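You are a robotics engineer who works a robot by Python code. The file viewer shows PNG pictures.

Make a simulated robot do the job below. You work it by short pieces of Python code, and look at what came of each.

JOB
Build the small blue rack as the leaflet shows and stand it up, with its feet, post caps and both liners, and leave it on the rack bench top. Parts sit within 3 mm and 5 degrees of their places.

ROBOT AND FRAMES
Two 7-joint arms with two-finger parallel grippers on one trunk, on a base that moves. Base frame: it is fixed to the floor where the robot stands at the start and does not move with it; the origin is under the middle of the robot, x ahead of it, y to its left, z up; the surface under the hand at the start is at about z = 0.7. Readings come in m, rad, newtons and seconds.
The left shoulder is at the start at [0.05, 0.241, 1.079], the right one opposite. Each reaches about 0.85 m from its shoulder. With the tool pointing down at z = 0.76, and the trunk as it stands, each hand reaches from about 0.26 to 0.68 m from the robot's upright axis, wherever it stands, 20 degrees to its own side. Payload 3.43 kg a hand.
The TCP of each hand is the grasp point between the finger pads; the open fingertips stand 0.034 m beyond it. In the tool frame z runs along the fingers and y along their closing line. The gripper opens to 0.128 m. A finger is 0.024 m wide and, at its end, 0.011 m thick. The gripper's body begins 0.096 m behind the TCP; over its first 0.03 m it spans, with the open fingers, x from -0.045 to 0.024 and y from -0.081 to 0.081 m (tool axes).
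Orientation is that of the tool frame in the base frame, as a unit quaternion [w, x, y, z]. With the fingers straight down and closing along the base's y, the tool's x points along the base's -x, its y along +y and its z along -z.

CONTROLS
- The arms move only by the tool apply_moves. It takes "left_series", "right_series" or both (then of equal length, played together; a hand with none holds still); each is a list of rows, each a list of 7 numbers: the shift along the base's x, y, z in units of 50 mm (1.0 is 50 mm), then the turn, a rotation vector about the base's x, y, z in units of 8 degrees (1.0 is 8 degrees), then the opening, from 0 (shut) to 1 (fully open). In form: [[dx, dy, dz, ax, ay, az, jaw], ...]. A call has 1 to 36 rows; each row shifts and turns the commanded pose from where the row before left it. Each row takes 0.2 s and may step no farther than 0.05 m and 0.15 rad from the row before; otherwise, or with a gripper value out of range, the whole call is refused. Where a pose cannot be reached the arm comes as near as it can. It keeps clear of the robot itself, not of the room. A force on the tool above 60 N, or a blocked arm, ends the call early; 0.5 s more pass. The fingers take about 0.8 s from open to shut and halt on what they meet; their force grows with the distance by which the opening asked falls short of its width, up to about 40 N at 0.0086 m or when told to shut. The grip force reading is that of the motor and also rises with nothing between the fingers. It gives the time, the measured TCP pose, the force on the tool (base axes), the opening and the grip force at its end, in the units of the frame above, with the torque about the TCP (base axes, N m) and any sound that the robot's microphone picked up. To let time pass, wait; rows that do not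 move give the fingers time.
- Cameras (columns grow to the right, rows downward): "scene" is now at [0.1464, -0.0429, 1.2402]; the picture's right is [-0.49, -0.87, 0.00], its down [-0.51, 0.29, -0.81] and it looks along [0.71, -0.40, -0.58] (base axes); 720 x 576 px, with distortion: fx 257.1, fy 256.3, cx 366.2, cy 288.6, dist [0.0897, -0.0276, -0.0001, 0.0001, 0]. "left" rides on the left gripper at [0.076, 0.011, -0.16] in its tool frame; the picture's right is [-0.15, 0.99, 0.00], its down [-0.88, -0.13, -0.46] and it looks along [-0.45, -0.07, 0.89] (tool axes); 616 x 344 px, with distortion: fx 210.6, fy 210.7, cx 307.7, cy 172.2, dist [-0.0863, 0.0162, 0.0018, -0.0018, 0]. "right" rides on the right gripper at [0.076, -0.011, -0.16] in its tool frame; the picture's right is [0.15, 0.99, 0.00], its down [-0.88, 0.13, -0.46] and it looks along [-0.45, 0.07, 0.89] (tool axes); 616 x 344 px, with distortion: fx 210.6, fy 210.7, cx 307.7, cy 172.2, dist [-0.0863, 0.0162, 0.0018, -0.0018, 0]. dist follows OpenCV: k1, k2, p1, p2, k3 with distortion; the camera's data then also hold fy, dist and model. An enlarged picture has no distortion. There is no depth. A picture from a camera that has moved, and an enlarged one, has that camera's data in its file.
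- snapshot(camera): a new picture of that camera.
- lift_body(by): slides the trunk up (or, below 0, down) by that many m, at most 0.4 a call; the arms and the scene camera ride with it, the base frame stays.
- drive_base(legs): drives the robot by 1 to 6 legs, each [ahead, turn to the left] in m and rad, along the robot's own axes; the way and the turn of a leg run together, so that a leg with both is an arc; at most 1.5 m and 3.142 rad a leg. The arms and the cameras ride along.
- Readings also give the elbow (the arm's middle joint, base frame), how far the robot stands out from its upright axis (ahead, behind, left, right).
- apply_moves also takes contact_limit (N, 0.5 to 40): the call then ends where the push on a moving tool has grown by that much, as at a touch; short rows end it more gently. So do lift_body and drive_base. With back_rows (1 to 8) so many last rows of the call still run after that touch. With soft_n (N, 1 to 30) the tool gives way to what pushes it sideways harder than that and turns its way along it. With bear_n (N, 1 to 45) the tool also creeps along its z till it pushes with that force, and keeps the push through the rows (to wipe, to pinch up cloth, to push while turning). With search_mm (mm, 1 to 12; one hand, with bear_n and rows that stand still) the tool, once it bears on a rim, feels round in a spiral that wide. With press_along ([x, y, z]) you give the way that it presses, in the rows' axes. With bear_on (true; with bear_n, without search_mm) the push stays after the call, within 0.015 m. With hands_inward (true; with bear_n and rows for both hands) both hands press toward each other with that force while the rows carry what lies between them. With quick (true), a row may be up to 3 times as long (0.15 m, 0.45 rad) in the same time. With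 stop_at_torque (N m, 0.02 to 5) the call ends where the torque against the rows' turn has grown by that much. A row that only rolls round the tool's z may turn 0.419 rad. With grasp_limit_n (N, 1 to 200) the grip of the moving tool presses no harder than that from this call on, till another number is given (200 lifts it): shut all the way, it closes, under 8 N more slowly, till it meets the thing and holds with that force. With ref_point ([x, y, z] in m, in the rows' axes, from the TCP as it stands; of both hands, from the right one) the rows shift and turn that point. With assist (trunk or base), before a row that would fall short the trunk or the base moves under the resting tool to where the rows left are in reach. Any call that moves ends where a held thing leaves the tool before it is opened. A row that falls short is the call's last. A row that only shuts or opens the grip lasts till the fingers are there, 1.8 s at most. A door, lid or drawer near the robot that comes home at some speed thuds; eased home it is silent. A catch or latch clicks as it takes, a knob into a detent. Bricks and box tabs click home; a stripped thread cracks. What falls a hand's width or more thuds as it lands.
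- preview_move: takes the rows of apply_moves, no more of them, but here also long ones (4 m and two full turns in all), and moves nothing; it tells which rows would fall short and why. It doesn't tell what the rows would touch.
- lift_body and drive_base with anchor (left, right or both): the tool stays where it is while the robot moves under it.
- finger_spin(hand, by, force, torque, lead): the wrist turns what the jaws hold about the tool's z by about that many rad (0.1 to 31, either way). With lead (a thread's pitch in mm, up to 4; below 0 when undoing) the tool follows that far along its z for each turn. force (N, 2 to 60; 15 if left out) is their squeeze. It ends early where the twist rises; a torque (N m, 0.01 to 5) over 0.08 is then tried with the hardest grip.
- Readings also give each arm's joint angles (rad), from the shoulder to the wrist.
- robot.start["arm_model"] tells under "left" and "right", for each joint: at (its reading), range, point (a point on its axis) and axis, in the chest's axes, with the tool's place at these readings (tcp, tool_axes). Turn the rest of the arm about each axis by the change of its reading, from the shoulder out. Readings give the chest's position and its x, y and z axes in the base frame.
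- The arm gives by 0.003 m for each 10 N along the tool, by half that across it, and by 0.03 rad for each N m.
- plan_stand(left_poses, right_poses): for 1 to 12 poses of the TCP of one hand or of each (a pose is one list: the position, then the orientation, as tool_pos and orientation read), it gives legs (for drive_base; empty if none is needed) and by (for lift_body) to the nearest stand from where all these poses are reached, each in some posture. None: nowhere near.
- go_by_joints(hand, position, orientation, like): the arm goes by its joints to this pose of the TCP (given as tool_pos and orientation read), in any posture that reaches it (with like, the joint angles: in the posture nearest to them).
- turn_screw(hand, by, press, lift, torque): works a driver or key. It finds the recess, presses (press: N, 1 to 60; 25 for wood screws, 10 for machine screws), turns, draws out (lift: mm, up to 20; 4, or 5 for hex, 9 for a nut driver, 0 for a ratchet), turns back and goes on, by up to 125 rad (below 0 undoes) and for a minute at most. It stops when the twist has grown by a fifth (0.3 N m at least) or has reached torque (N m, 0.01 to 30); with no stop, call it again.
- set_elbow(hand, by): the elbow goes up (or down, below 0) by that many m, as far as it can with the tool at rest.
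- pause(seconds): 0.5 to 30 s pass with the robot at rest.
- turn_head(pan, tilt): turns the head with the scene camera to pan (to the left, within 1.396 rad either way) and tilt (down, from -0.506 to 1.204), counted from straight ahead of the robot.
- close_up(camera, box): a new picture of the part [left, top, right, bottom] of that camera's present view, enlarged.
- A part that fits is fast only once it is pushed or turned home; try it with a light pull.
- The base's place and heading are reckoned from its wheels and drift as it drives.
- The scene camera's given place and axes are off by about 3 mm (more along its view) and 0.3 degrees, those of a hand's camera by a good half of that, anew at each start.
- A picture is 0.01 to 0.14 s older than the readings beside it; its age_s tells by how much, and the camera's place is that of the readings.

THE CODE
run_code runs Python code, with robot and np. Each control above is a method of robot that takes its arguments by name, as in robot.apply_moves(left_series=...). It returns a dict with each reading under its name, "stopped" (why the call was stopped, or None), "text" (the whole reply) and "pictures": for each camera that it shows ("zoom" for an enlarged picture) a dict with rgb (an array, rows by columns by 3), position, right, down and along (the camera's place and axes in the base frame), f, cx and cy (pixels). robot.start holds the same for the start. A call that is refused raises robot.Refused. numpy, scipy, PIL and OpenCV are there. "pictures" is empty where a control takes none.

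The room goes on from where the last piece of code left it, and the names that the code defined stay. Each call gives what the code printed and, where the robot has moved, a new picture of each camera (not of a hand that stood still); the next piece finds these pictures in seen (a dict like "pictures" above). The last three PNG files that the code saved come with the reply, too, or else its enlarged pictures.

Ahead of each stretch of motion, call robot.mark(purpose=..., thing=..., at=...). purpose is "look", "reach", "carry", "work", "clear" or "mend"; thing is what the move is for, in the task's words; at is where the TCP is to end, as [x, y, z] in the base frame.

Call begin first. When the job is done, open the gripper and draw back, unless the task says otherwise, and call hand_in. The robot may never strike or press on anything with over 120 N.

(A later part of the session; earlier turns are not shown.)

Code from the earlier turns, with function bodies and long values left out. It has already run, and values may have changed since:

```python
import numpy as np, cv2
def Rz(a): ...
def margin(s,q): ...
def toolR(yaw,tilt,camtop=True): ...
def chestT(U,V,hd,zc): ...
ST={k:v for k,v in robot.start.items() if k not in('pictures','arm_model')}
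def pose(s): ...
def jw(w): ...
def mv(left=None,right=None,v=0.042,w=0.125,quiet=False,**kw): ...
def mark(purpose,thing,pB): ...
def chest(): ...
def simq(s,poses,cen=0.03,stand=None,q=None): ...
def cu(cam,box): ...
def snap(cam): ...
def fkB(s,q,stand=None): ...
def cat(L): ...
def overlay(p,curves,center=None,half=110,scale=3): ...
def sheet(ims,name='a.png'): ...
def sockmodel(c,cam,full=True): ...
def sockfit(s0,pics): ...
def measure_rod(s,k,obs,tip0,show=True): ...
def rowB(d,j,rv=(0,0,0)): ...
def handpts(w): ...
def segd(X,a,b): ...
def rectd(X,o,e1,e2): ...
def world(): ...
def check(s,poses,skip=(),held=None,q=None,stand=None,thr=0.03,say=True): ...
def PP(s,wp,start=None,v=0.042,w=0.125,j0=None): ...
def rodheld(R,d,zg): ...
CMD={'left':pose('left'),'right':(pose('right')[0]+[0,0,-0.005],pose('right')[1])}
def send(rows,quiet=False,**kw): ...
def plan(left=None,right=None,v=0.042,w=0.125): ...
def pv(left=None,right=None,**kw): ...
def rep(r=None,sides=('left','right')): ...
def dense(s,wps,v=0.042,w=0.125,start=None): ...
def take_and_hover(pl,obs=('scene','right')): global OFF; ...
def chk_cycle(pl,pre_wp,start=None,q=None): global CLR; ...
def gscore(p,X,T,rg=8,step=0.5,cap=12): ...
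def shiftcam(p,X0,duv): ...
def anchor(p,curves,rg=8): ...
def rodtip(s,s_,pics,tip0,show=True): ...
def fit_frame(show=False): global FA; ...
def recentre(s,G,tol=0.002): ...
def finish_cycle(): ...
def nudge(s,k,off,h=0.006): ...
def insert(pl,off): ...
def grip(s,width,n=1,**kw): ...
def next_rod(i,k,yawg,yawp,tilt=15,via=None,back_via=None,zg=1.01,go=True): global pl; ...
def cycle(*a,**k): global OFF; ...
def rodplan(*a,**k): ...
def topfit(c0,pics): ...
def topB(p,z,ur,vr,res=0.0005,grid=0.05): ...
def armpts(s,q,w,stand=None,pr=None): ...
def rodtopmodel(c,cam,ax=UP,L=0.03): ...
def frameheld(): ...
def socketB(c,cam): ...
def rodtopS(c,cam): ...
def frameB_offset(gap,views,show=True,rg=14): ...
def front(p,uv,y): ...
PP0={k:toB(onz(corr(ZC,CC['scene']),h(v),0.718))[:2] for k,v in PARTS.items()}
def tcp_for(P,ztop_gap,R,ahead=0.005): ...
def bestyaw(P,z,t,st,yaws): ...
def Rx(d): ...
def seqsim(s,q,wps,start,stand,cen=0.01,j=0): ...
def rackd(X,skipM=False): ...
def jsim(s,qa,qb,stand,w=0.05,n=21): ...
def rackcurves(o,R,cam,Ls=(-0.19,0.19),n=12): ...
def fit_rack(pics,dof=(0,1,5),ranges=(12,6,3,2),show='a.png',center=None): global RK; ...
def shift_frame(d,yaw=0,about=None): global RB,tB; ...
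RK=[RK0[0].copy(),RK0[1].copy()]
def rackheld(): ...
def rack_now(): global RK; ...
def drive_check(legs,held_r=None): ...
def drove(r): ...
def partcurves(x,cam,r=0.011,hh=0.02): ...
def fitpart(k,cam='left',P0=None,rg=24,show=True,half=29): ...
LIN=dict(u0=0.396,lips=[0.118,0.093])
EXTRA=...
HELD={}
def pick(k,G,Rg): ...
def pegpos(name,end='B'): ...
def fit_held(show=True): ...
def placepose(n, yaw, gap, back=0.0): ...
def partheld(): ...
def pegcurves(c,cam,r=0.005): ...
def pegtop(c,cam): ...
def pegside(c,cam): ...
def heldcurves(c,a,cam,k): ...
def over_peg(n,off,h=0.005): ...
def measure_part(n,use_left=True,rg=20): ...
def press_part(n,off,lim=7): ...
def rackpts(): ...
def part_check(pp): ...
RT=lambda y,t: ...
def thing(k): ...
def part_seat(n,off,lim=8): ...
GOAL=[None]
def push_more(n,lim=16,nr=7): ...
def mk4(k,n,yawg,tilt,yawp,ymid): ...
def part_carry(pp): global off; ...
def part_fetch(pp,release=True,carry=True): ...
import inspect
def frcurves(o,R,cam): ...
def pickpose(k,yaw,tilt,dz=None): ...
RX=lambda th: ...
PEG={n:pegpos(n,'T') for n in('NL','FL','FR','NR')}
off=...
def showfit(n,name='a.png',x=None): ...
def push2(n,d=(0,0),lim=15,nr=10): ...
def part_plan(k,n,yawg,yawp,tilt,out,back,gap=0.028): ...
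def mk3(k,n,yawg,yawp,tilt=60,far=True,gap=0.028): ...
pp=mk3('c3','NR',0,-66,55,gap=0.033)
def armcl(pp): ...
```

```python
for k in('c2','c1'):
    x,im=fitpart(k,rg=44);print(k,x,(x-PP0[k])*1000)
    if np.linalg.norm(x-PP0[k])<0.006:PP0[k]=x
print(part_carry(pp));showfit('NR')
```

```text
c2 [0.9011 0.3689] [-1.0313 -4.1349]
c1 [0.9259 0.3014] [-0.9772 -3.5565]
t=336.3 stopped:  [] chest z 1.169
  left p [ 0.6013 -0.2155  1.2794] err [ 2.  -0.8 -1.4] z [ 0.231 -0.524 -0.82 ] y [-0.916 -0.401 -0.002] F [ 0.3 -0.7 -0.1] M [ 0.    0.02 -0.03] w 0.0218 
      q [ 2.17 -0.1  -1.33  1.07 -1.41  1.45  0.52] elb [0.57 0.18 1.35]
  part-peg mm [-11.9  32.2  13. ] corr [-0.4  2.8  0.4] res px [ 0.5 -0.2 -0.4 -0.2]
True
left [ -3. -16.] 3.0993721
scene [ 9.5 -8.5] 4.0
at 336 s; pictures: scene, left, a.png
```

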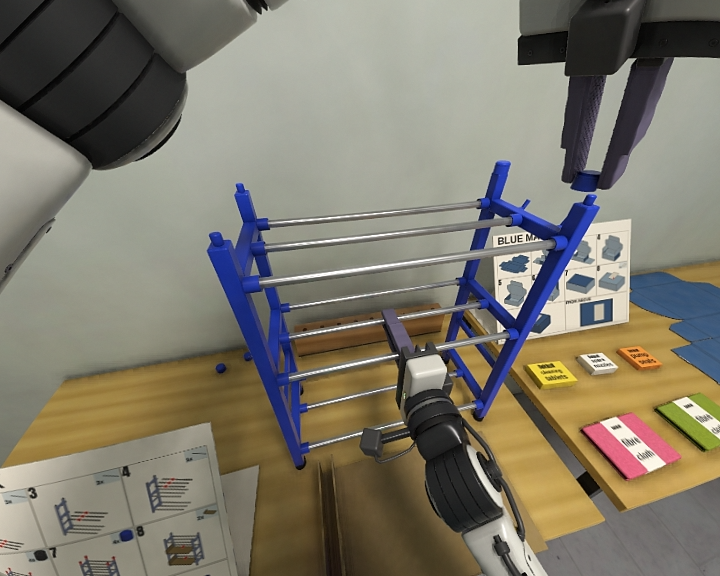

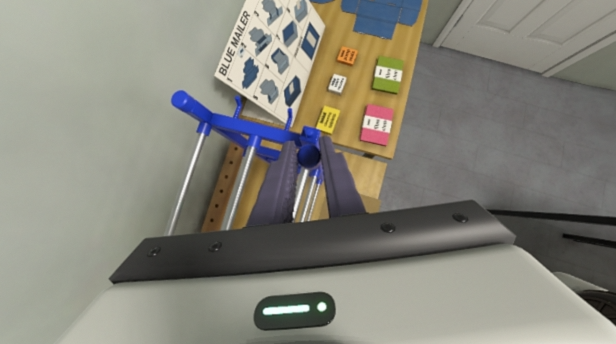

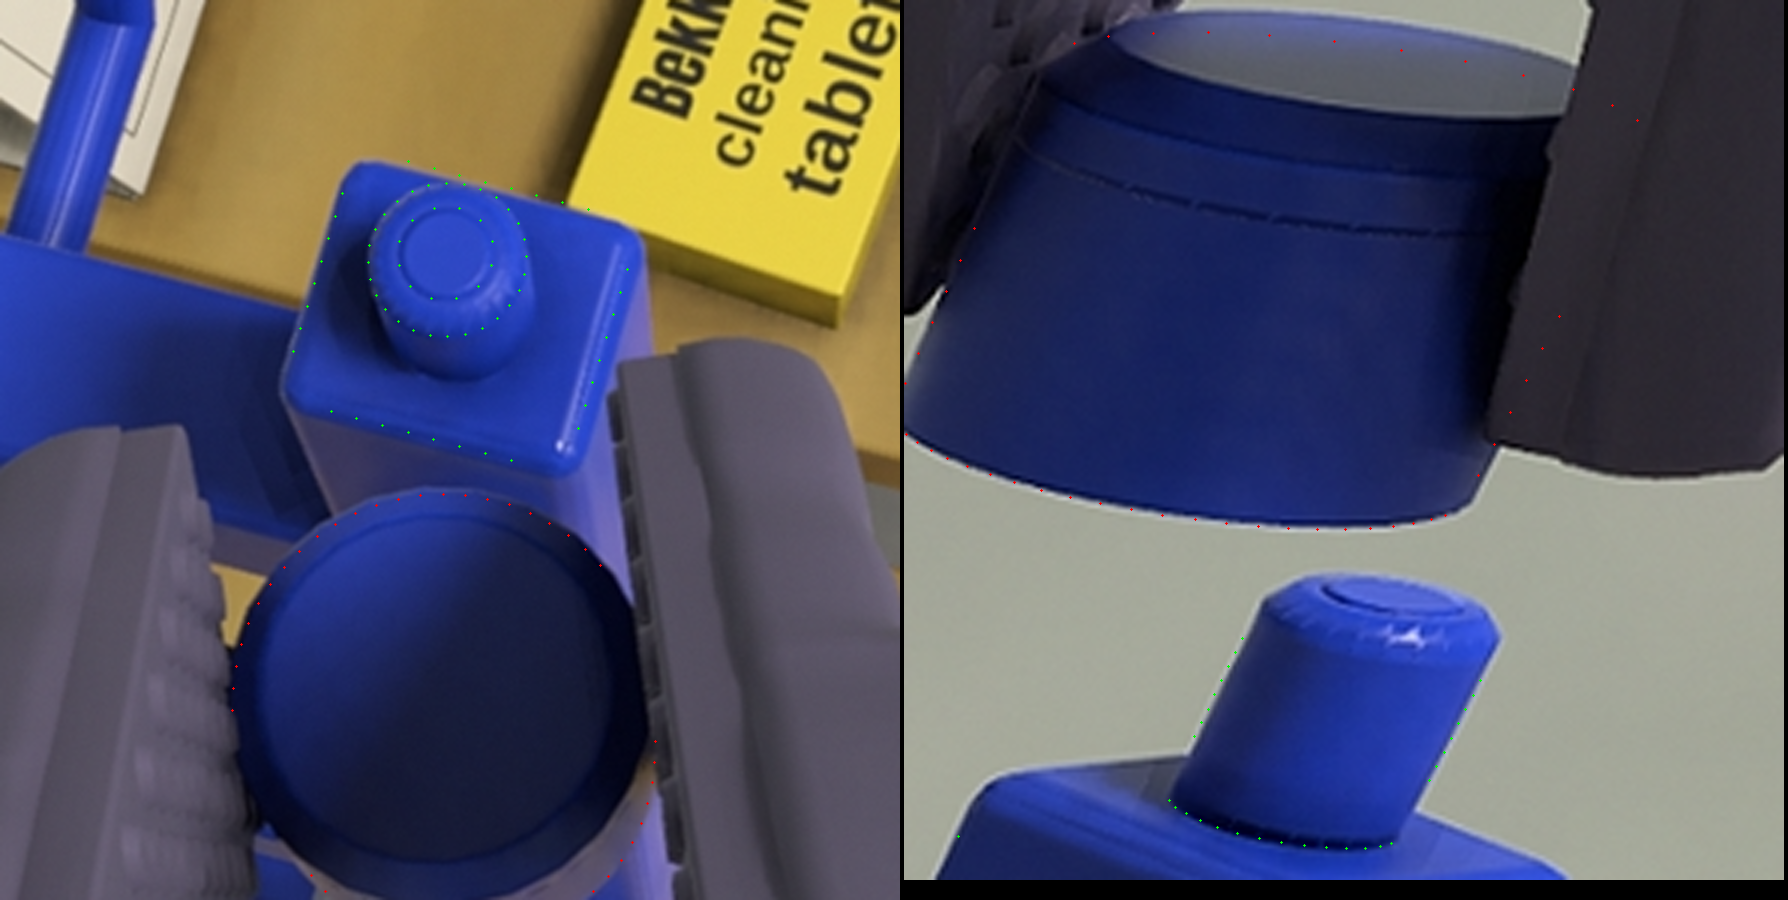

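```python
def seat2(n,off):
    k=HELD['k'];p0,R0=pose('left');goal=p0+R0@HELD['vis']-off;GOAL[0]=goal
    cur=lambda:pose('left')[0]+pose('left')[1]@HELD['vis']-goal
    d=-off+[0,0,0.004]
    send({'left_series':[rowB(d*[0.4,0.4,0.15],0),rowB(d*[0.4,0.4,0.35],0),rowB(d*[0.2,0.2,0.5],0),rowB([0,0,0],0)]},quiet=True)
    for it in range(3):
        e=cur();print('  off mm',(e*1000).round(1))
        if np.hypot(*e[:2])<0.0014:break
        dz=-max(e[2]-0.0025,0)*0.6 if e[2]>0.001 else 0.001
        send({'left_series':[rowB([-e[0]*0.6,-e[1]*0.6,dz],0),rowB([0,0,0],0)]},quiet=True)
    e=cur();o2=measure_part(n,False,8)
    if np.hypot(*e[:2])>0.0016 or np.linalg.norm((o2-e)[:2])>0.0018:print('doubtful');return False
    mark('work',thing(k),pose('left')[0]-[0,0,e[2]+0.011])
    return push2(n,-0.5*e[:2],nr=11)
print(seat2('NR',off));rep(None,['right'])
```

```text
off mm [-0.2  0.9  2.7]
  part-peg mm [-0.1  0.7  3.5] corr [ 0.1 -0.2  0.8] res px [-0.  0.]
t=339.9 stopped: stopped in row 11 (left hand): the force on the tool changed by as much as was asked; the commanded  ['heard: snap'] chest z 1.169
  left p [ 0.6127 -0.2472  1.2538] err [0. 0. 0.] z [ 0.237 -0.531 -0.814] y [-0.914 -0.406 -0.001] F [0.9 1.2 3.5] M [-0.11 -0.1   0.01] w 0.0218 
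      q [ 2.12 -0.18 -1.36  0.97 -1.45  1.39  0.48] elb [0.56 0.15 1.33]
  end off mm [ -0.3   0.1 -12.5] SNAP
True
  right p [ 0.6782 -0.0463  0.9911] err [ 1.6 -0.1 -0.7] z [1.    0.002 0.003] y [-0.003  0.001  1.   ] F [ 0.4 -1.6 -4.9] M [ 0.06 -0.03 -0.01] w 0.0109 
      q [ 0.03  0.1  -0.74  2.14 -0.62 -0.65  2.19] elb [ 0.2  -0.15  0.86]
at 340 s; pictures: scene, left, a.png, b.png
```

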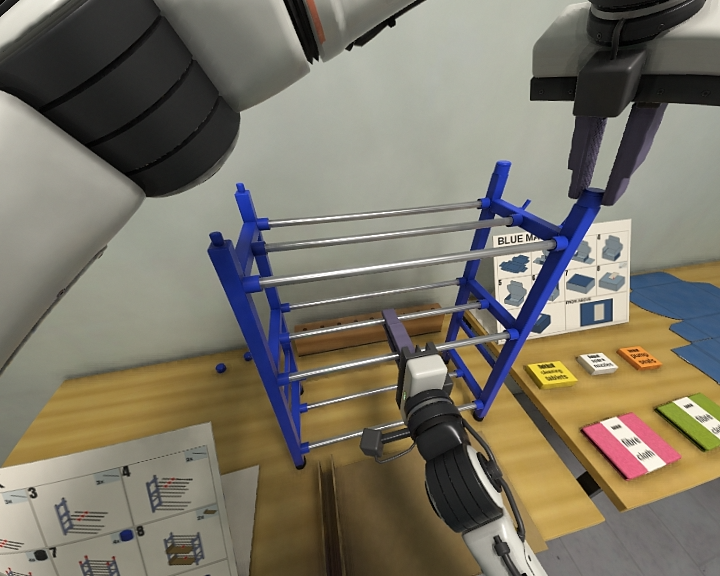

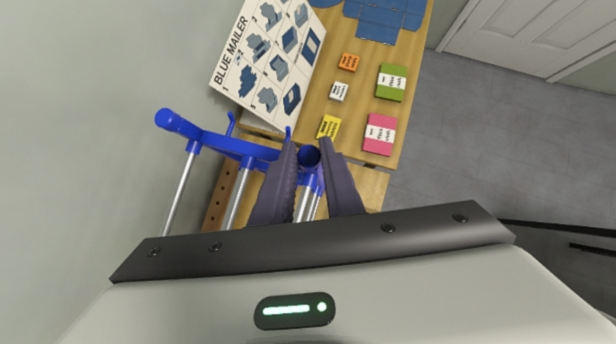

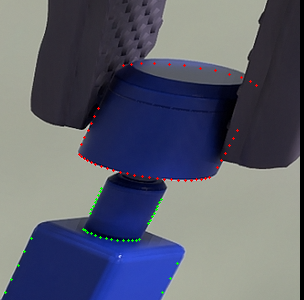

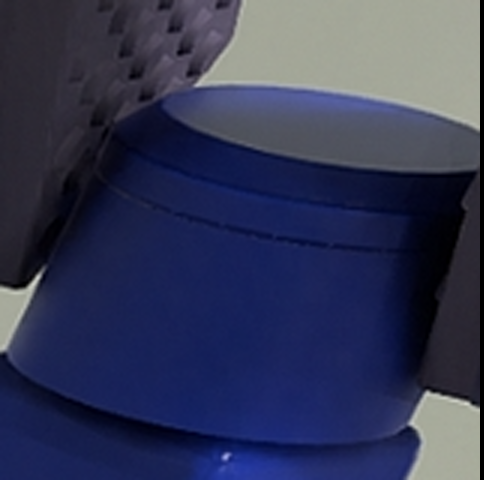

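```python
def mkL(k,n,yawg,yawp,out,tilt=60):
    x_,y_=PP0[k];v_=max(y_,0.35)
    out=out+[dict(p=[0.86,v_,1.0],R=RT(yawg,tilt),r=0.07)]
    back=[dict(p=[0.86,v_,1.0],R=RT(yawg,tilt),r=0.07),dict(p=[0.76,0.33,1.27],R=RT(-38,tilt),r=0.06)]
    return part_plan(k,n,yawg,yawp,tilt,out,back,0.028)
pp=mkL('c2','FL',0,-55,[dict(p=[0.70,0.14,1.335],R=RT(-52,57),r=0.06),dict(p=[0.76,0.35,1.26],R=RT(-30,60),r=0.07)])
if part_check(pp):
    ok=part_fetch(pp,carry=False);print(ok)
    if ok:
        print('finger corner above mouth mm',1000*(np.array([-0.012,0,0.034])-HELD['vis'])@HELD['ax'])
        if armcl(pp)>0.04:print(part_carry(pp));showfit('FL')
```

```text
left 62 rows; q [ 1.2   1.14 -1.8   1.47 -2.27  0.68  1.16] m 0.15 err 0.000 {'rack': (0.035, 'hand', 0)}
     elbow [0.58 0.53 1.11]
   left 37 rows; q [ 2.16  0.96 -1.24  1.55 -1.26  1.84  0.18] m 0.08 err 0.000 {'rack': (0.034, 'held', 36)}
  preview ok
t=347.4 stopped:  [] chest z 1.174
  left p [0.8956 0.3677 0.7679] err [ 3.1 -1.2 -1.1] z [ 0.495 -0.003 -0.869] y [-0.005 -1.     0.   ] F [ 0.5  0.6 -0.2] M [-0.01  0.02  0.03] w 0.042 
      q [ 1.26  1.18 -1.8   1.51 -2.21  0.72  1.1 ] elb [0.58 0.53 1.13]
  part [0.9021 0.3704] [0.9891 1.5164]
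t=349.4 stopped:  [] chest z 1.174
  left p [0.8933 0.3717 0.7385] err [ 1.3  0.7 -1.7] z [ 0.495 -0.003 -0.869] y [-0.005 -1.     0.   ] F [-0.1 -0.3  0.6] M [-0.03 -0.02  0.04] w 0.0213 
      q [ 1.19  1.14 -1.81  1.45 -2.25  0.66  1.14] elb [0.58 0.52 1.12]
  part in tool [-10.9   0.5  38.1]
  held part seen at [-10.8  -0.3  38.2]
True
finger corner above mouth mm 3.01908504710448
  elbow [0.61 0.47 1.27] 0.145
  elbow [0.6  0.48 1.28] 0.145
t=353.6 stopped:  [] chest z 1.168
  left p [0.7572 0.1912 1.2801] err [-0.1 -1.4 -0.4] z [ 0.286 -0.407 -0.867] y [-0.819 -0.573 -0.001] F [-0.4  0.2  0.2] M [ 0.02  0.02 -0.01] w 0.0213 
      q [ 2.11  0.95 -1.24  1.57 -1.29  1.8   0.19] elb [0.59 0.48 1.27]
  part-peg mm [-16.7  23.   14.2] corr [-0.4  1.4  0.6] res px [-0.2  0.8  0.9 -0.4]
True
left [ 7.5 -1. ] 3.1572232
scene [-3.  0.] 3.991188
at 354 s; pictures: scene, left, b.png, a.png
```

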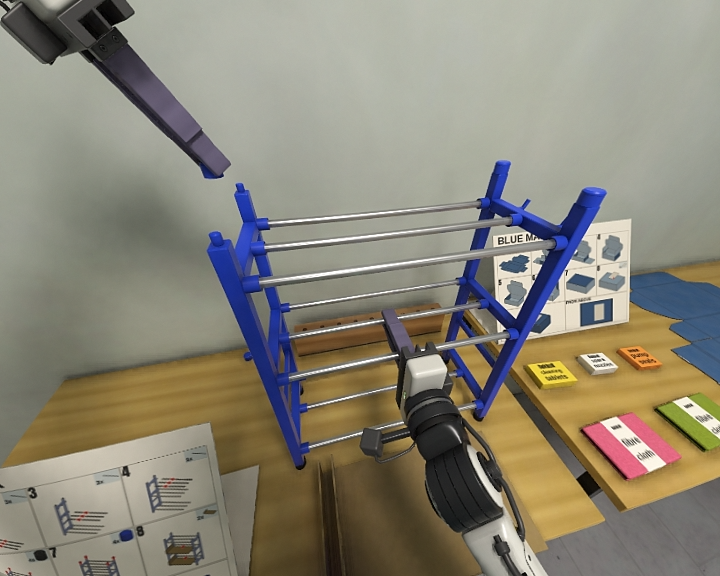

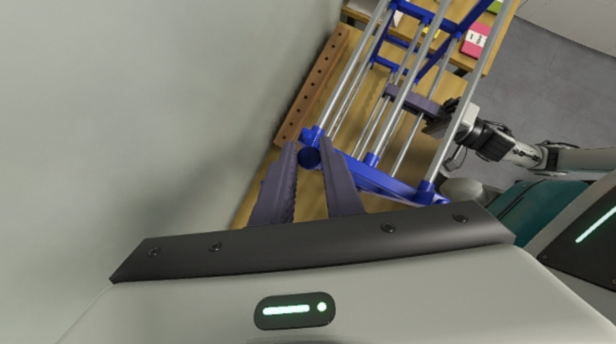

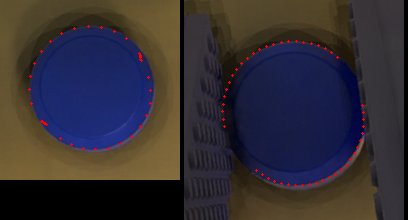

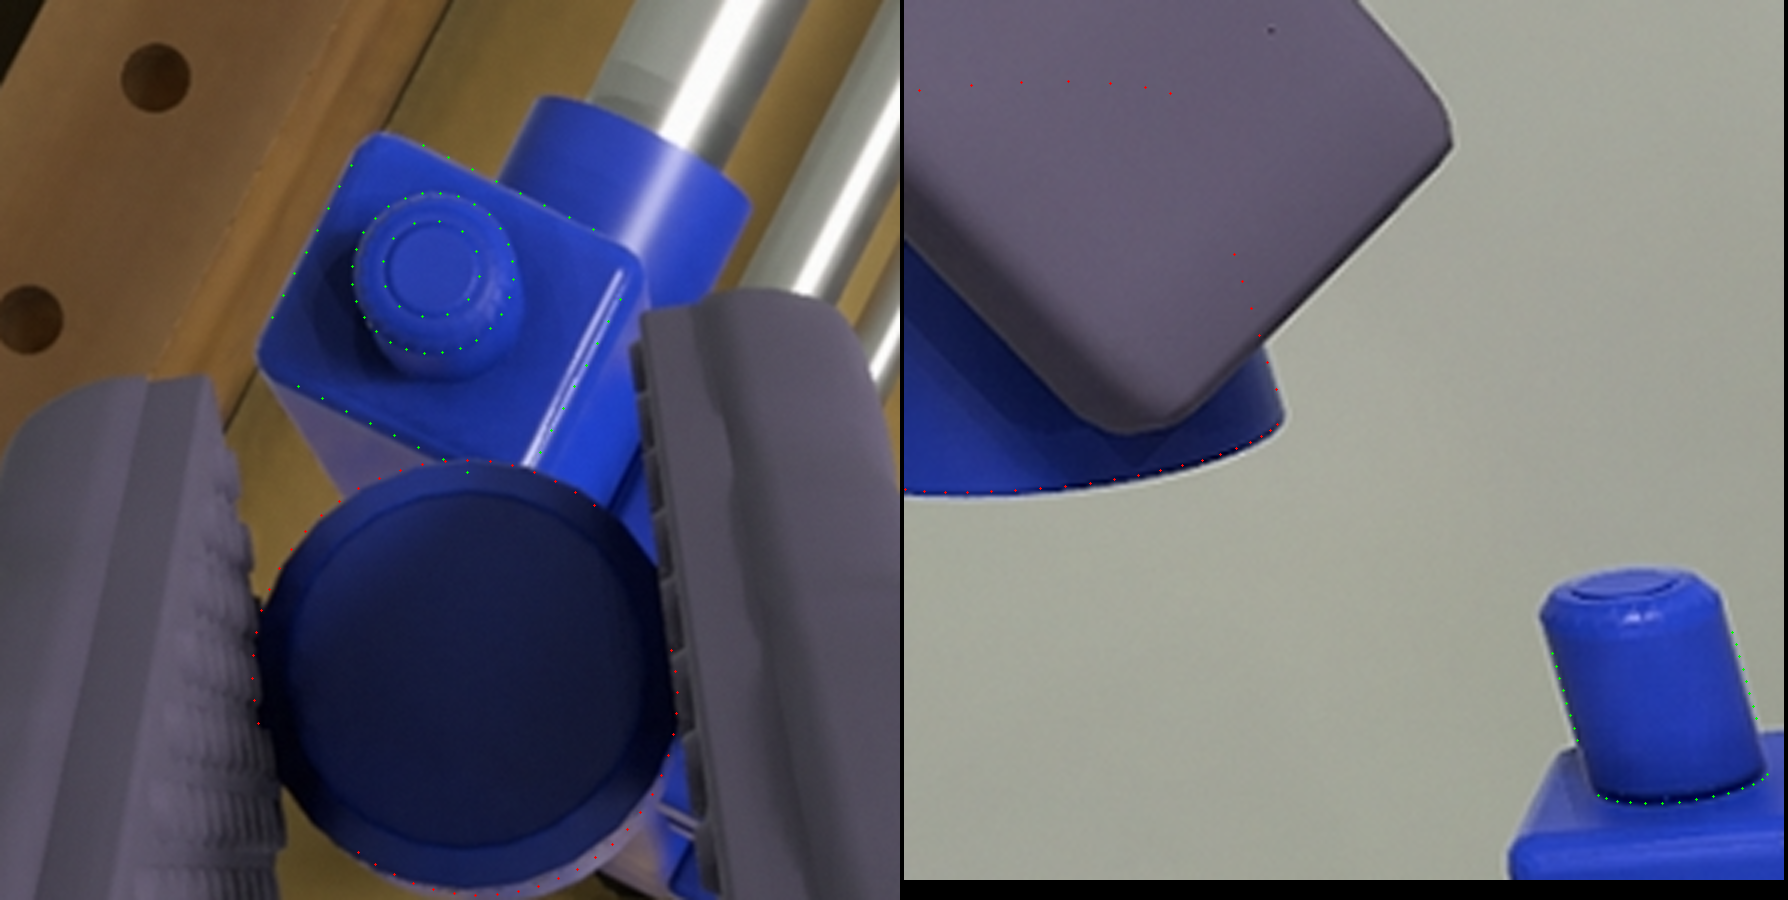

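```python
print(seat2('FL',off));rep(None,['right'])
```

```text
off mm [-0.  -0.6  3.1]
  part-peg mm [-0.2  0.2  2.9] corr [-0.2  0.8 -0.2] res px [ 0. -0.]
t=357.1 stopped: stopped in row 10 (left hand): the force on the tool changed by as much as was asked; the commanded  ['heard: snap'] chest z 1.170
  left p [0.7741 0.1689 1.2558] err [0. 0. 0.] z [ 0.284 -0.417 -0.863] y [-0.822 -0.57   0.005] F [-0.7 -1.5  0.2] M [-0.18  0.13  0.  ] w 0.0213 
      q [ 2.05  0.93 -1.27  1.57 -1.32  1.71  0.18] elb [0.61 0.48 1.27]
  end off mm [  0.2   0.3 -10.1] SNAP
True
  right p [ 0.6788 -0.0459  0.9911] err [ 2.1  0.3 -0.7] z [ 1.     0.003 -0.002] y [0.002 0.    1.   ] F [-1.1  1.9 -4.2] M [0.01 0.09 0.01] w 0.0109 
      q [ 0.03  0.1  -0.74  2.13 -0.61 -0.65  2.18] elb [ 0.19 -0.16  0.86]
at 357 s; pictures: scene, left, a.png, b.png
```

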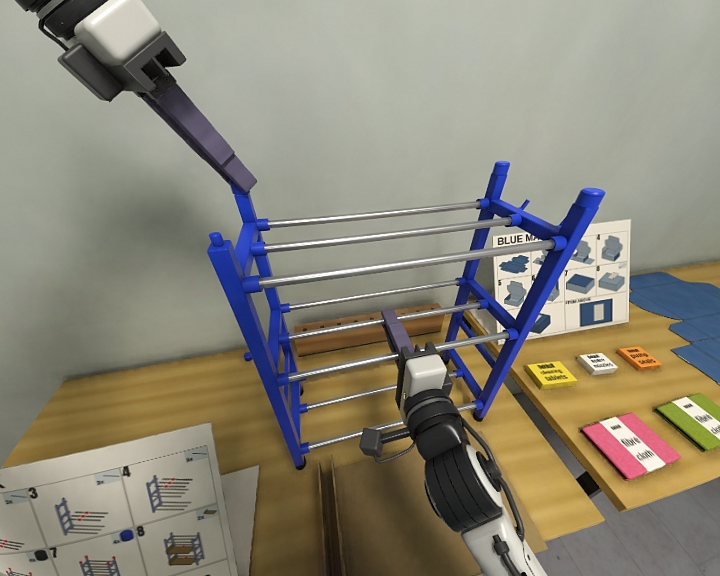

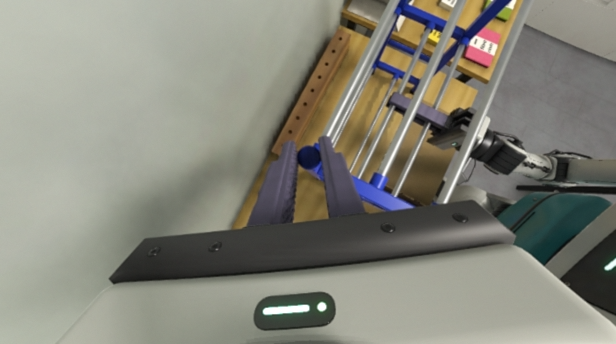

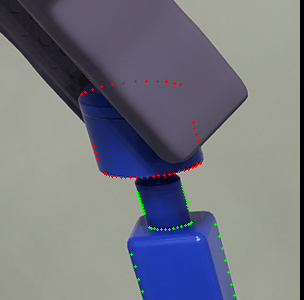

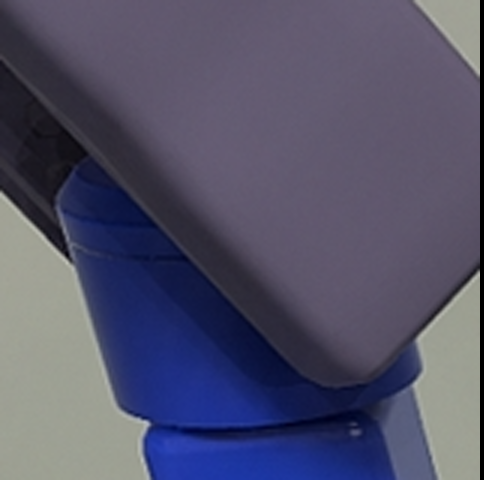

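```python
rack_now();PEG={n:pegpos(n,'T') for n in('NL','FL','FR','NR')}
pp=mkL('c1','NL',-8,-75,[dict(p=[0.79,0.33,1.26],R=RT(-35,60),r=0.06)])
pp['carry'][2]=dict(p=[0.72,0.33,1.27],R=RT(-50,60),r=0.06)
if part_check(pp):
    ok=part_fetch(pp,carry=False);print(ok)
    if ok:
        print('finger corner above mouth mm',1000*(np.array([-0.012,0,0.034])-HELD['vis'])@HELD['ax'])
        if armcl(pp)>0.04:print(part_carry(pp));showfit('NL')
```

```text
left 40 rows; q [ 1.18  0.99 -1.73  1.36 -2.2   0.68  0.99] m 0.18 err 0.000 {'wall': (0.025, 'hand', 39), 'rack': (0.035, 'hand', 1)}
     elbow [0.6  0.49 1.1 ]
   left 39 rows; q [ 2.22  1.1  -1.1   1.87 -0.89  1.87  0.2 ] m 0.03 err 0.000 {'wall': (0.026, 'hand', 0), 'rack': (0.035, 'held', 38)}
  preview ok
t=362.4 stopped:  [] chest z 1.172
  left p [0.9174 0.3033 0.7698] err [-0.1  0.7  0.8] z [ 0.493 -0.076 -0.867] y [-0.149 -0.989  0.002] F [ 1.2 -0.2  0. ] M [ 0.03 -0.02  0.  ] w 0.0424 
      q [ 1.27  1.03 -1.78  1.41 -2.14  0.71  0.96] elb [0.6  0.5  1.12]
  part [0.9266 0.3032] [0.6758 1.8923]
t=364.5 stopped:  [] chest z 1.172
  left p [0.92   0.3035 0.7375] err [ 1.9 -0.6 -0.8] z [ 0.489 -0.074 -0.869] y [-0.148 -0.989  0.001] F [ 0.7 -0.7  0.7] M [-0.04 -0.    0.03] w 0.0215 
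      q [ 1.21  0.98 -1.78  1.33 -2.16  0.65  0.97] elb [0.61 0.48 1.1 ]
  part in tool [-13.9  -0.8  35.2]
  held part seen at [-13.4  -1.4  35.5]
True
finger corner above mouth mm 2.0117508877815777
  elbow [0.58 0.51 1.27] 0.097
  elbow [0.58 0.52 1.27] 0.097
t=369.1 stopped:  [] chest z 1.171
  left p [0.6101 0.1949 1.2762] err [ 2.3  0.6 -2.7] z [ 0.128 -0.477 -0.869] y [-0.967 -0.254 -0.003] F [1.  0.4 0.7] M [-0.01 -0.03  0.01] w 0.0215 
      q [ 2.18  1.09 -1.13  1.92 -0.92  1.8   0.21] elb [0.57 0.52 1.27]
  part-peg mm [-5.1 29.2 11.1] corr [-0.2  1.3 -0.2] res px [ 1.   2.8  2.  -1.2]
True
left [13.  -8.5] 3.18337
scene [3. 3.] 3.5722747
at 369 s; pictures: scene, left, b.png, a.png
```

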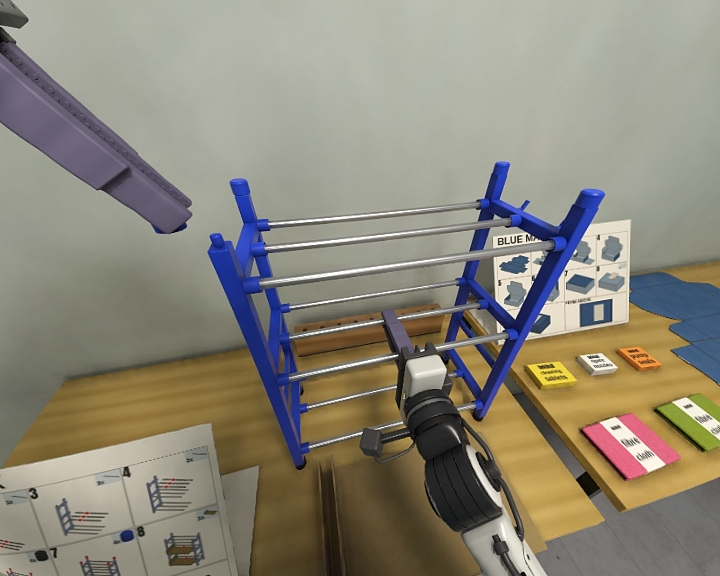

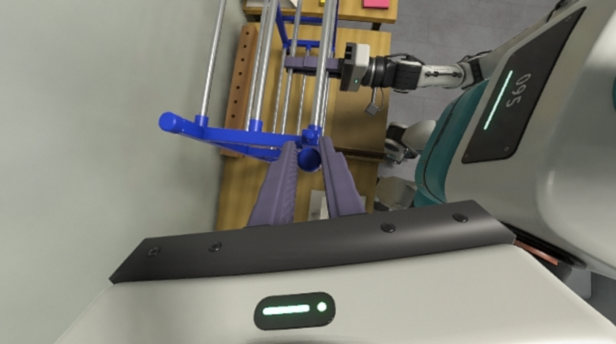

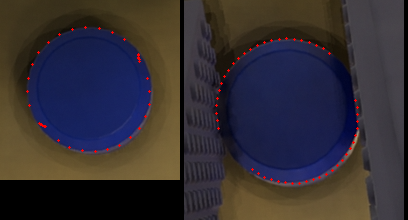

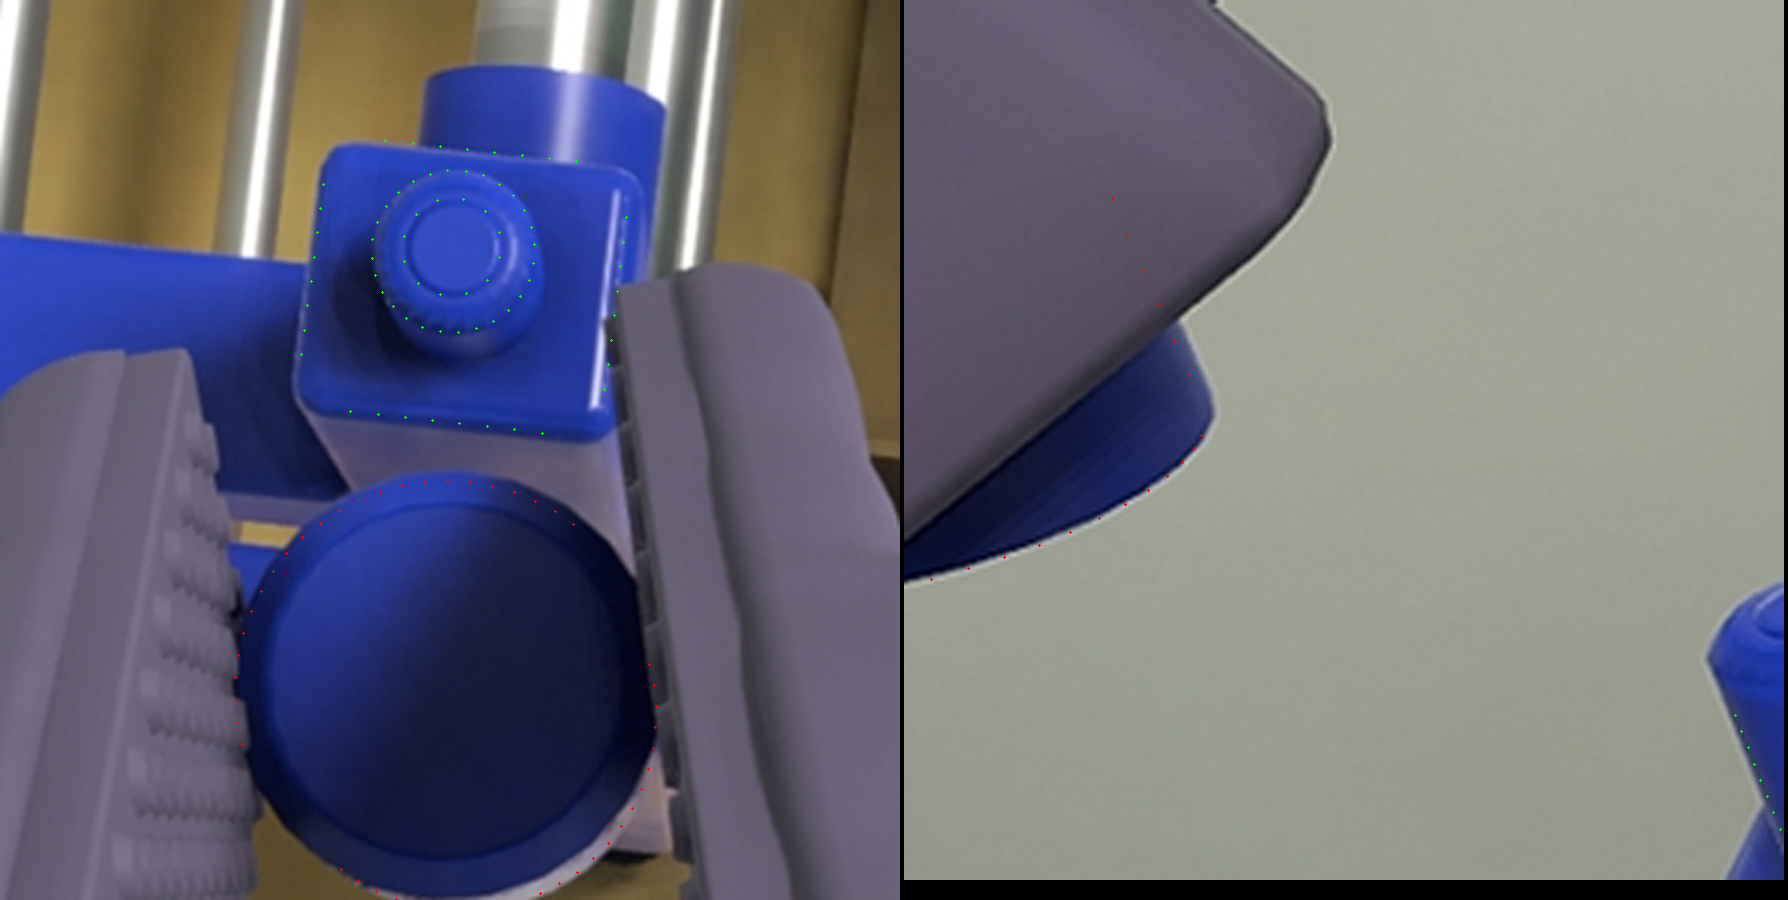

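```python
print(seat2('NL',off+[0,-0.0005,0]));rep(None,['right'])
```

```text
off mm [-2.2 -0.3  6.3]
  off mm [-1.  -1.   4.5]
  off mm [1.2 0.2 3.1]
  part-peg mm [1.5 0.3 3.4] corr [ 0.3 -0.4  0.4] res px [-0.  0.]
t=373.5 stopped: stopped in row 9 (left hand): the force on the tool changed by as much as was asked; the commanded p ['heard: snap'] chest z 1.171
  left p [0.6139 0.1663 1.2546] err [0. 0. 0.] z [ 0.123 -0.489 -0.864] y [-0.968 -0.252  0.005] F [-0.2 -0.5  1.8] M [-0.09  0.16 -0.01] w 0.0215 
      q [ 2.12  1.06 -1.14  1.97 -0.98  1.71  0.24] elb [0.58 0.51 1.26]
  end off mm [ -1.4  -0.3 -10.5] SNAP
True
  right p [ 0.6787 -0.0474  0.993 ] err [ 2.1 -1.2  1.2] z [1.    0.001 0.   ] y [0. 0. 1.] F [-0.3  1.8 -5. ] M [-0.03  0.04 -0.18] w 0.0109 
      q [ 0.03  0.1  -0.74  2.13 -0.62 -0.65  2.19] elb [ 0.19 -0.15  0.86]
at 374 s; pictures: scene, left, a.png, b.png
```

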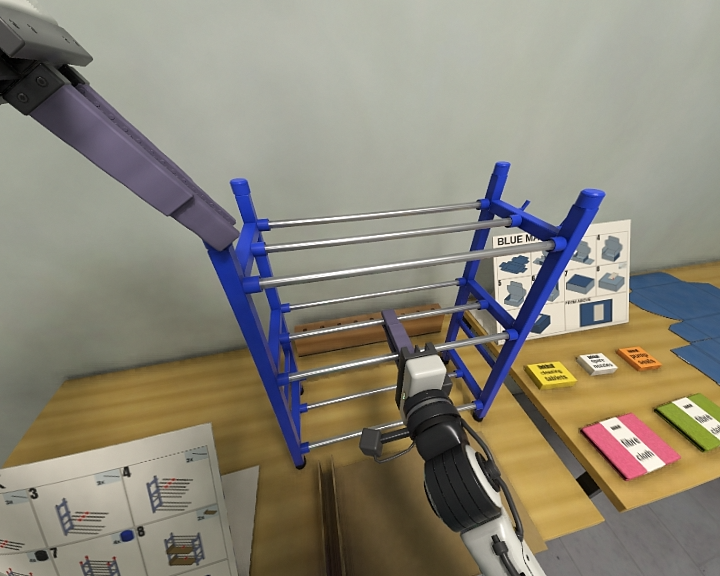

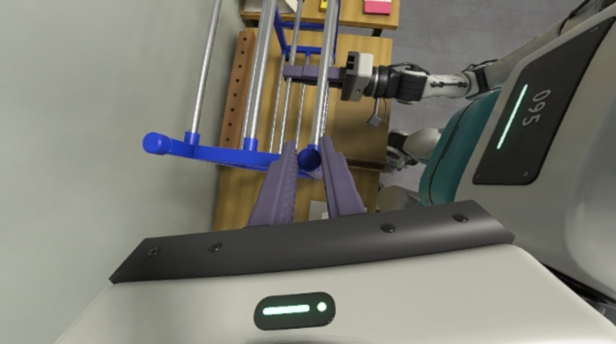

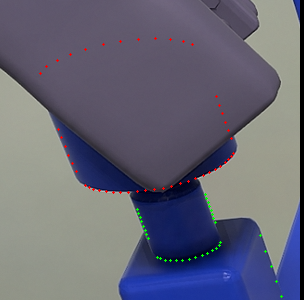

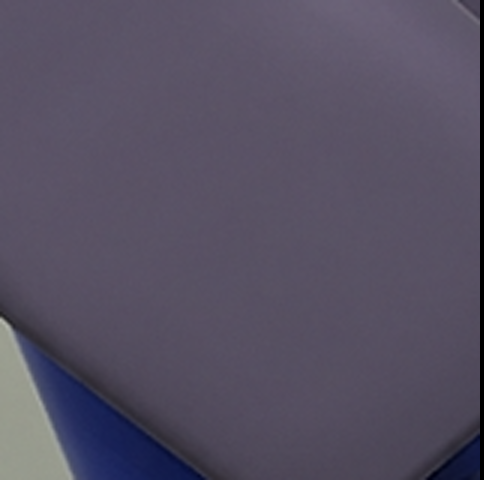

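```python
p=cu('scene',[130,500,235,576]);sheet([np.asarray(p['rgb']).astype(np.uint8)])
p=snap('left');sheet([topB(p,0.705,(0.36,0.66),(-0.32,0.2),res=0.0006)],'b.png')
print(LIN if 'LIN' in globals() else None);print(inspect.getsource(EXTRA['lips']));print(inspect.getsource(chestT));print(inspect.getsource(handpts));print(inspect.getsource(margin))
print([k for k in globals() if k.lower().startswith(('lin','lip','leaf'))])
```

```text
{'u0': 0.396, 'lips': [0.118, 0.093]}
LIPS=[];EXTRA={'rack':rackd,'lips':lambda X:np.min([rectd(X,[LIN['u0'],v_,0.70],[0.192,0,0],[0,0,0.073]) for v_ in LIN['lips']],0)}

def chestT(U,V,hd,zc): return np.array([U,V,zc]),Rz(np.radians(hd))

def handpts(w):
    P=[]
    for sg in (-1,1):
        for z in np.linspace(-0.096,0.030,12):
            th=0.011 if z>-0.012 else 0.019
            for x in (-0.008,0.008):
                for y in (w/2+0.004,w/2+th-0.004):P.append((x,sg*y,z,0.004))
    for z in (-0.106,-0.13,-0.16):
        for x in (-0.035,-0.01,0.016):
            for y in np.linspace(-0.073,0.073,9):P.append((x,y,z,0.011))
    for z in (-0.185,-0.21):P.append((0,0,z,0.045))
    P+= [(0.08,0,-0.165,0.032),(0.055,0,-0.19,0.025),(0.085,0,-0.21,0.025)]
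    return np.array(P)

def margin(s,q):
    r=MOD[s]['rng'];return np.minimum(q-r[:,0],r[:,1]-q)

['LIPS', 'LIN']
at 374 s; pictures: a.png, b.png
```

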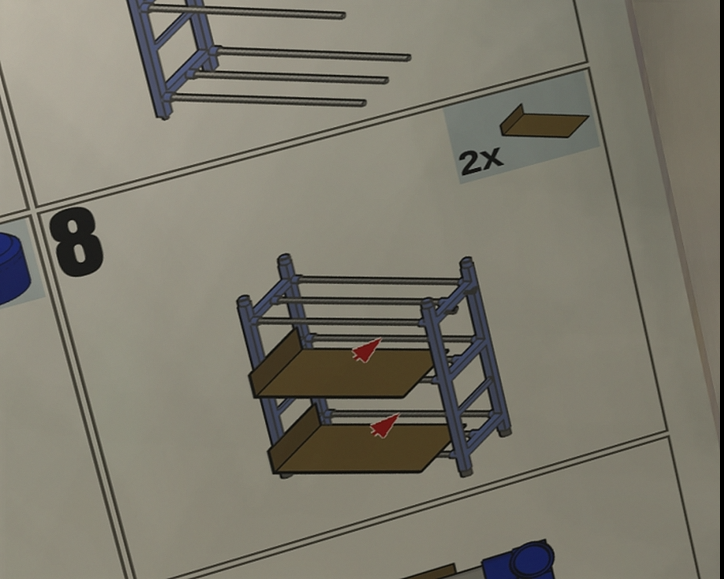

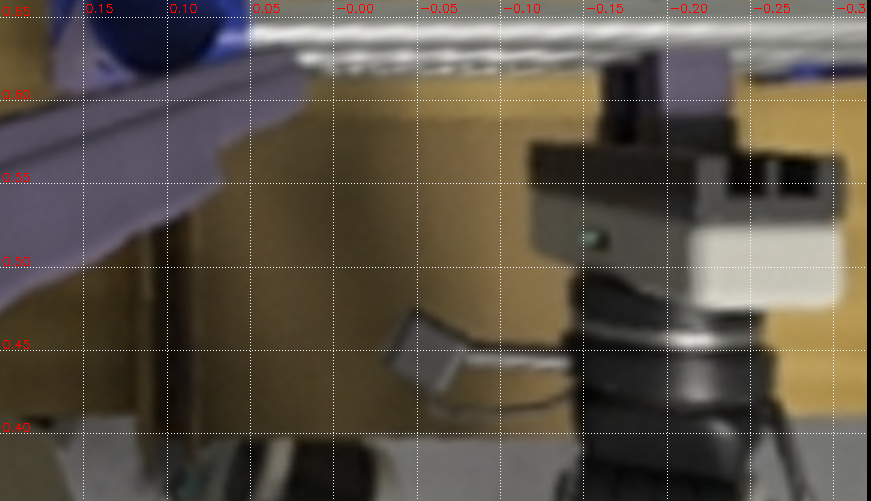

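```python
rack_now();print(RK[0])
def standafter(a,th):
    c,Rc=chest()
    for i in range(20):
        Rm=Rz(np.degrees(th)/40 if abs(Rz(1.0)[0,0]-np.cos(1.0))>1e-3 else th/40)@Rc;c=c+Rm[:,0]*a/20;Rc=Rz(np.degrees(th)/20 if abs(Rz(1.0)[0,0]-np.cos(1.0))>1e-3 else th/20)@Rc
    return c,Rc
print(Rz(1.0)[0,0])
def linerwps(tilt,vl,zt,gu=0.026,gz=0.048):
    R=RT(0,tilt);u0=0.396+gu;uf=0.605+gu;vf=0.120
    return [dict(p=[u0-0.03,vl,0.70+gz+0.05],R=R,j=0.1,r=0.02),dict(p=[u0,vl,0.70+gz],r=0),dict(p=[u0-0.005,vf-0.01,zt+gz+0.02],r=0.02),dict(p=[uf,vf,zt+gz+0.012],r=0),dict(p=[uf,vf,zt+gz],r=0),dict(p=[u0,vf,zt+gz+0.04],r=0.03)]
for a,th in [(-0.2,0),(-0.24,0),(-0.28,0),(-0.2,0.2),(-0.24,0.2),(-0.24,0.375),(-0.28,0.375)]:
    st=standafter(a,th);c,Rc=chest();p,R=CMD['right'];s0=(st[0]+st[1]@Rc.T@(p-c),st[1]@Rc.T@R)
    for tilt in (35,45):
        wp=linerwps(tilt,0.093,0.9985)+linerwps(tilt,0.118,0.7675)
        P=PP('right',wp,s0,j0=0.3);Q,E=simq('right',P,stand=st)
        J=np.array([(fkB('right',q_,st)[2]-st[0])@st[1] for q_ in Q]);wr=np.hypot(J[:,5,0],J[:,5,1]);el=np.hypot(J[:,3,0],J[:,3,1])
        m=np.array([margin('right',q_) for q_ in Q]).min(0)
        print(a,th,tilt,st[0][:2].round(3),'err %.3f'%E.max(),'marg',m.round(2),'wrist r %.3f'%wr.min(),'elbow r %.3f'%el.min())
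```

```text
[ 0.7    -0.0482  0.9933]
0.5403023058681398
-0.2 0 35 [0.034 0.187] err 0.098 marg [0.52 0.   1.69 0.06 2.12 0.34 0.  ] wrist r 0.181 elbow r 0.106
-0.2 0 45 [0.034 0.187] err 0.111 marg [0.64 0.   1.75 0.1  2.07 0.08 0.  ] wrist r 0.206 elbow r 0.107
-0.24 0 35 [-0.003  0.202] err 0.093 marg [0.69 0.   1.83 0.16 2.16 0.32 0.  ] wrist r 0.222 elbow r 0.108
-0.24 0 45 [-0.003  0.202] err 0.104 marg [0.78 0.   1.84 0.22 2.11 0.09 0.  ] wrist r 0.232 elbow r 0.109
-0.28 0 35 [-0.041  0.217] err 0.087 marg [0.81 0.   1.84 0.28 2.19 0.34 0.  ] wrist r 0.248 elbow r 0.110
-0.28 0 45 [-0.041  0.217] err 0.097 marg [0.88 0.   1.84 0.35 2.15 0.13 0.  ] wrist r 0.250 elbow r 0.111
-0.2 0.2 35 [0.028 0.168] err 0.086 marg [0.46 0.   1.75 0.   2.01 0.2  0.  ] wrist r 0.186 elbow r 0.107
-0.2 0.2 45 [0.028 0.168] err 0.095 marg [0.58 0.   1.83 0.03 1.96 0.   0.  ] wrist r 0.203 elbow r 0.108
-0.24 0.2 35 [-0.011  0.179] err 0.081 marg [0.63 0.   1.84 0.08 2.06 0.21 0.  ] wrist r 0.220 elbow r 0.109
-0.24 0.2 45 [-0.011  0.179] err 0.089 marg [0.73 0.   1.84 0.15 2.02 0.   0.  ] wrist r 0.228 elbow r 0.110
-0.24 0.375 35 [-0.015  0.159] err 0.071 marg [0.57 0.   1.84 0.01 1.89 0.06 0.  ] wrist r 0.215 elbow r 0.111
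-0.24 0.375 45 [-0.015  0.159] err 0.081 marg [0.68 0.   1.84 0.08 1.9  0.   0.  ] wrist r 0.223 elbow r 0.112
-0.28 0.375 35 [-0.054  0.166] err 0.067 marg [0.71 0.   1.84 0.12 1.98 0.13 0.  ] wrist r 0.239 elbow r 0.113
-0.28 0.375 45 [-0.054  0.166] err 0.073 marg [0.76 0.   1.84 0.19 1.97 0.   0.  ] wrist r 0.242 elbow r 0.115
at 374 s; pictures: none, as the robot has not moved
```

```python
def standafter2(legs):
    c,Rc=chest()
    for a,th in legs:
      for i in range(20):
        Rm=Rz(th/40)@Rc;c=c+Rm[:,0]*a/20;Rc=Rz(th/20)@Rc
    return c,Rc
W=world()
for legs in [[(-0.24,0)],[(-0.30,0)],[(-0.24,0.375)],[(-0.30,0.375)],[(-0.28,0.6)],[(-0.12,0.5),(-0.16,0)],[(-0.12,0.7),(-0.16,-0.2)],[(-0.12,0.7),(-0.2,0)]]:
    st=standafter2(legs);c,Rc=chest();p,R=CMD['left'];s0=(st[0]+st[1]@Rc.T@(p+[0,0,0.04]-c),st[1]@Rc.T@R)
    for tilt in (30,45):
        wp=[dict(p=[0.38,0.12,1.0],R=RT(-10,tilt))]+linerwps(tilt,0.093,0.9985)+linerwps(tilt,0.118,0.7675)
        P=PP('left',wp,s0,j0=0.3);Q,E=simq('left',P,stand=st)
        J=np.array([(fkB('left',q_,st)[2]-st[0])@st[1] for q_ in Q]);wr=np.hypot(J[:,5,0],J[:,5,1]);el=np.hypot(J[:,3,0],J[:,3,1])
        m=np.array([margin('left',q_) for q_ in Q[20:]]).min(0)
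        lf=min(float((W['leaflet'](A_[:,:3])-A_[:,3]).min()) for A_ in [armpts('left',q_,0.012,st)[0] for q_ in Q[::2]])
        print(legs,tilt,st[0][:2].round(3),round(np.degrees(np.arctan2(st[1][1,0],st[1][0,0]))),'err %.3f'%E.max(),'marg',m.round(2),'wrist r %.3f'%wr.min(),'elbow r %.3f'%el.min(),'leaf %.3f'%lf)
```

```text
[(-0.24, 0)] 30 [-0.003  0.202] -21 err 0.023 marg [0.52 0.02 0.06 0.13 0.16 0.05 0.06] wrist r 0.190 elbow r 0.256 leaf 0.036
[(-0.24, 0)] 45 [-0.003  0.202] -21 err 0.000 marg [0.84 0.36 0.25 0.2  0.37 0.23 0.36] wrist r 0.227 elbow r 0.414 leaf 0.036
[(-0.3, 0)] 30 [-0.059  0.224] -21 err 0.000 marg [0.92 0.31 0.17 0.26 0.17 0.14 0.4 ] wrist r 0.246 elbow r 0.395 leaf 0.036
[(-0.3, 0)] 45 [-0.059  0.224] -21 err 0.000 marg [0.92 0.44 0.33 0.35 0.34 0.3  0.57] wrist r 0.282 elbow r 0.424 leaf 0.036
[(-0.24, 0.375)] 30 [-0.015  0.159] 0 err 0.002 marg [0.93 0.1  0.14 0.29 0.07 0.23 0.49] wrist r 0.194 elbow r 0.354 leaf 0.036
[(-0.24, 0.375)] 45 [-0.015  0.159] 0 err 0.000 marg [0.93 0.22 0.3  0.34 0.25 0.37 0.66] wrist r 0.231 elbow r 0.381 leaf 0.036
[(-0.3, 0.375)] 30 [-0.073  0.17 ] 0 err 0.000 marg [0.98 0.16 0.21 0.41 0.02 0.37 0.64] wrist r 0.251 elbow r 0.361 leaf 0.036
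[(-0.3, 0.375)] 45 [-0.073  0.17 ] 0 err 0.000 marg [0.99 0.16 0.37 0.49 0.25 0.46 0.84] wrist r 0.285 elbow r 0.367 leaf 0.036
[(-0.28, 0.6)] 30 [-0.055  0.135] 13 err 0.000 marg [1.   0.   0.15 0.33 0.   0.47 0.68] wrist r 0.234 elbow r 0.320 leaf 0.036
[(-0.28, 0.6)] 45 [-0.055  0.135] 13 err 0.038 marg [1.01 0.   0.38 0.4  0.2  0.53 0.95] wrist r 0.267 elbow r 0.325 leaf 0.006
[(-0.12, 0.5), (-0.16, 0)] 30 [-0.057  0.109] 7 err 0.000 marg [0.98 0.17 0.1  0.3  0.   0.4  0.58] wrist r 0.239 elbow r 0.370 leaf 0.036
[(-0.12, 0.5), (-0.16, 0)] 45 [-0.057  0.109] 7 err 0.000 marg [0.99 0.21 0.37 0.39 0.16 0.5  0.89] wrist r 0.275 elbow r 0.380 leaf 0.036
[(-0.12, 0.7), (-0.16, -0.2)] 30 [-0.053  0.081] 7 err 0.000 marg [0.97 0.19 0.02 0.27 0.   0.39 0.47] wrist r 0.240 elbow r 0.379 leaf 0.036
[(-0.12, 0.7), (-0.16, -0.2)] 45 [-0.053  0.081] 7 err 0.000 marg [1.   0.3  0.37 0.34 0.1  0.5  0.9 ] wrist r 0.276 elbow r 0.399 leaf 0.036
[(-0.12, 0.7), (-0.2, 0)] 30 [-0.087  0.053] 19 err 0.008 marg [1.   0.   0.   0.34 0.   0.66 0.53] wrist r 0.278 elbow r 0.317 leaf 0.033
[(-0.12, 0.7), (-0.2, 0)] 45 [-0.087  0.053] 19 err 0.043 marg [1.1  0.   0.47 0.28 0.11 0.67 1.17] wrist r 0.313 elbow r 0.322 leaf 0.007
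at 374 s; pictures: none, as the robot has not moved
```

```python
RK0=[RK[0].copy(),RK[1].copy()]
pL=CMD['left'][0];mark('clear','post cap and rack',pL+[0,0,0.05])
CMD['right']=pose('right')
r=send({'left_series':[rowB([0,0,0],jw(0.04))]*3,'right_series':[rowB([0,0,0],jw(0.046))]*3})
if ST['left_gripper_width']>0.03 and ST['right_gripper_width']>0.035:
    r=mv(left=[dict(p=pL+[0,0.005,0.05],v=0.025)])
    print(drive_check([[-0.28,0.0]]))
p=snap('scene');RK=[np.r_[RK0[0][:2],0.9921],Rz(0.002)@np.array([[1,0,0],[0,0,-1],[0,1,0.]])]
fit_rack([p,snap('left')],dof=(0,1,5),ranges=(3,2))
```

```text
t=375.3 stopped:  [] chest z 1.171
  left p [0.6146 0.1669 1.2535] err [ 0.4  0.7 -1.1] z [ 0.124 -0.483 -0.867] y [-0.967 -0.253  0.003] F [ 0.  -1.4  0.3] M [ 0.01 -0.02  0.  ] w 0.0405 
      q [ 2.12  1.06 -1.15  1.97 -0.98  1.72  0.24] elb [0.58 0.51 1.27]
  right p [ 0.6788 -0.046   0.9902] err [ 0.1  1.4 -2.8] z [ 1.    -0.003  0.   ] y [0. 0. 1.] F [-0.7  0.4  0.3] M [ 0.02 -0.    0.02] w 0.0457 
      q [ 0.03  0.1  -0.73  2.12 -0.62 -0.64  2.19] elb [ 0.19 -0.15  0.86]
t=376.5 stopped:  [] chest z 1.171
  left p [0.6145 0.171  1.302 ] err [ 0.2 -0.3 -2.6] z [ 0.122 -0.483 -0.867] y [-0.968 -0.25   0.003] F [-0.1  1.1 -0.1] M [0.01 0.03 0.  ] w 0.0405 
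      q [ 2.2   0.97 -1.12  1.81 -0.95  1.83  0.24] elb [0.58 0.49 1.29]
end [-0.041  0.217  1.171] -21.5 {}
0.142
  fit med|res| 0.54 px, inliers 396/792
  rack [ 0.6996 -0.048   0.9921] moved rot deg [0.   0.   0.49]
at 377 s; pictures: scene, right, left, a.png
```

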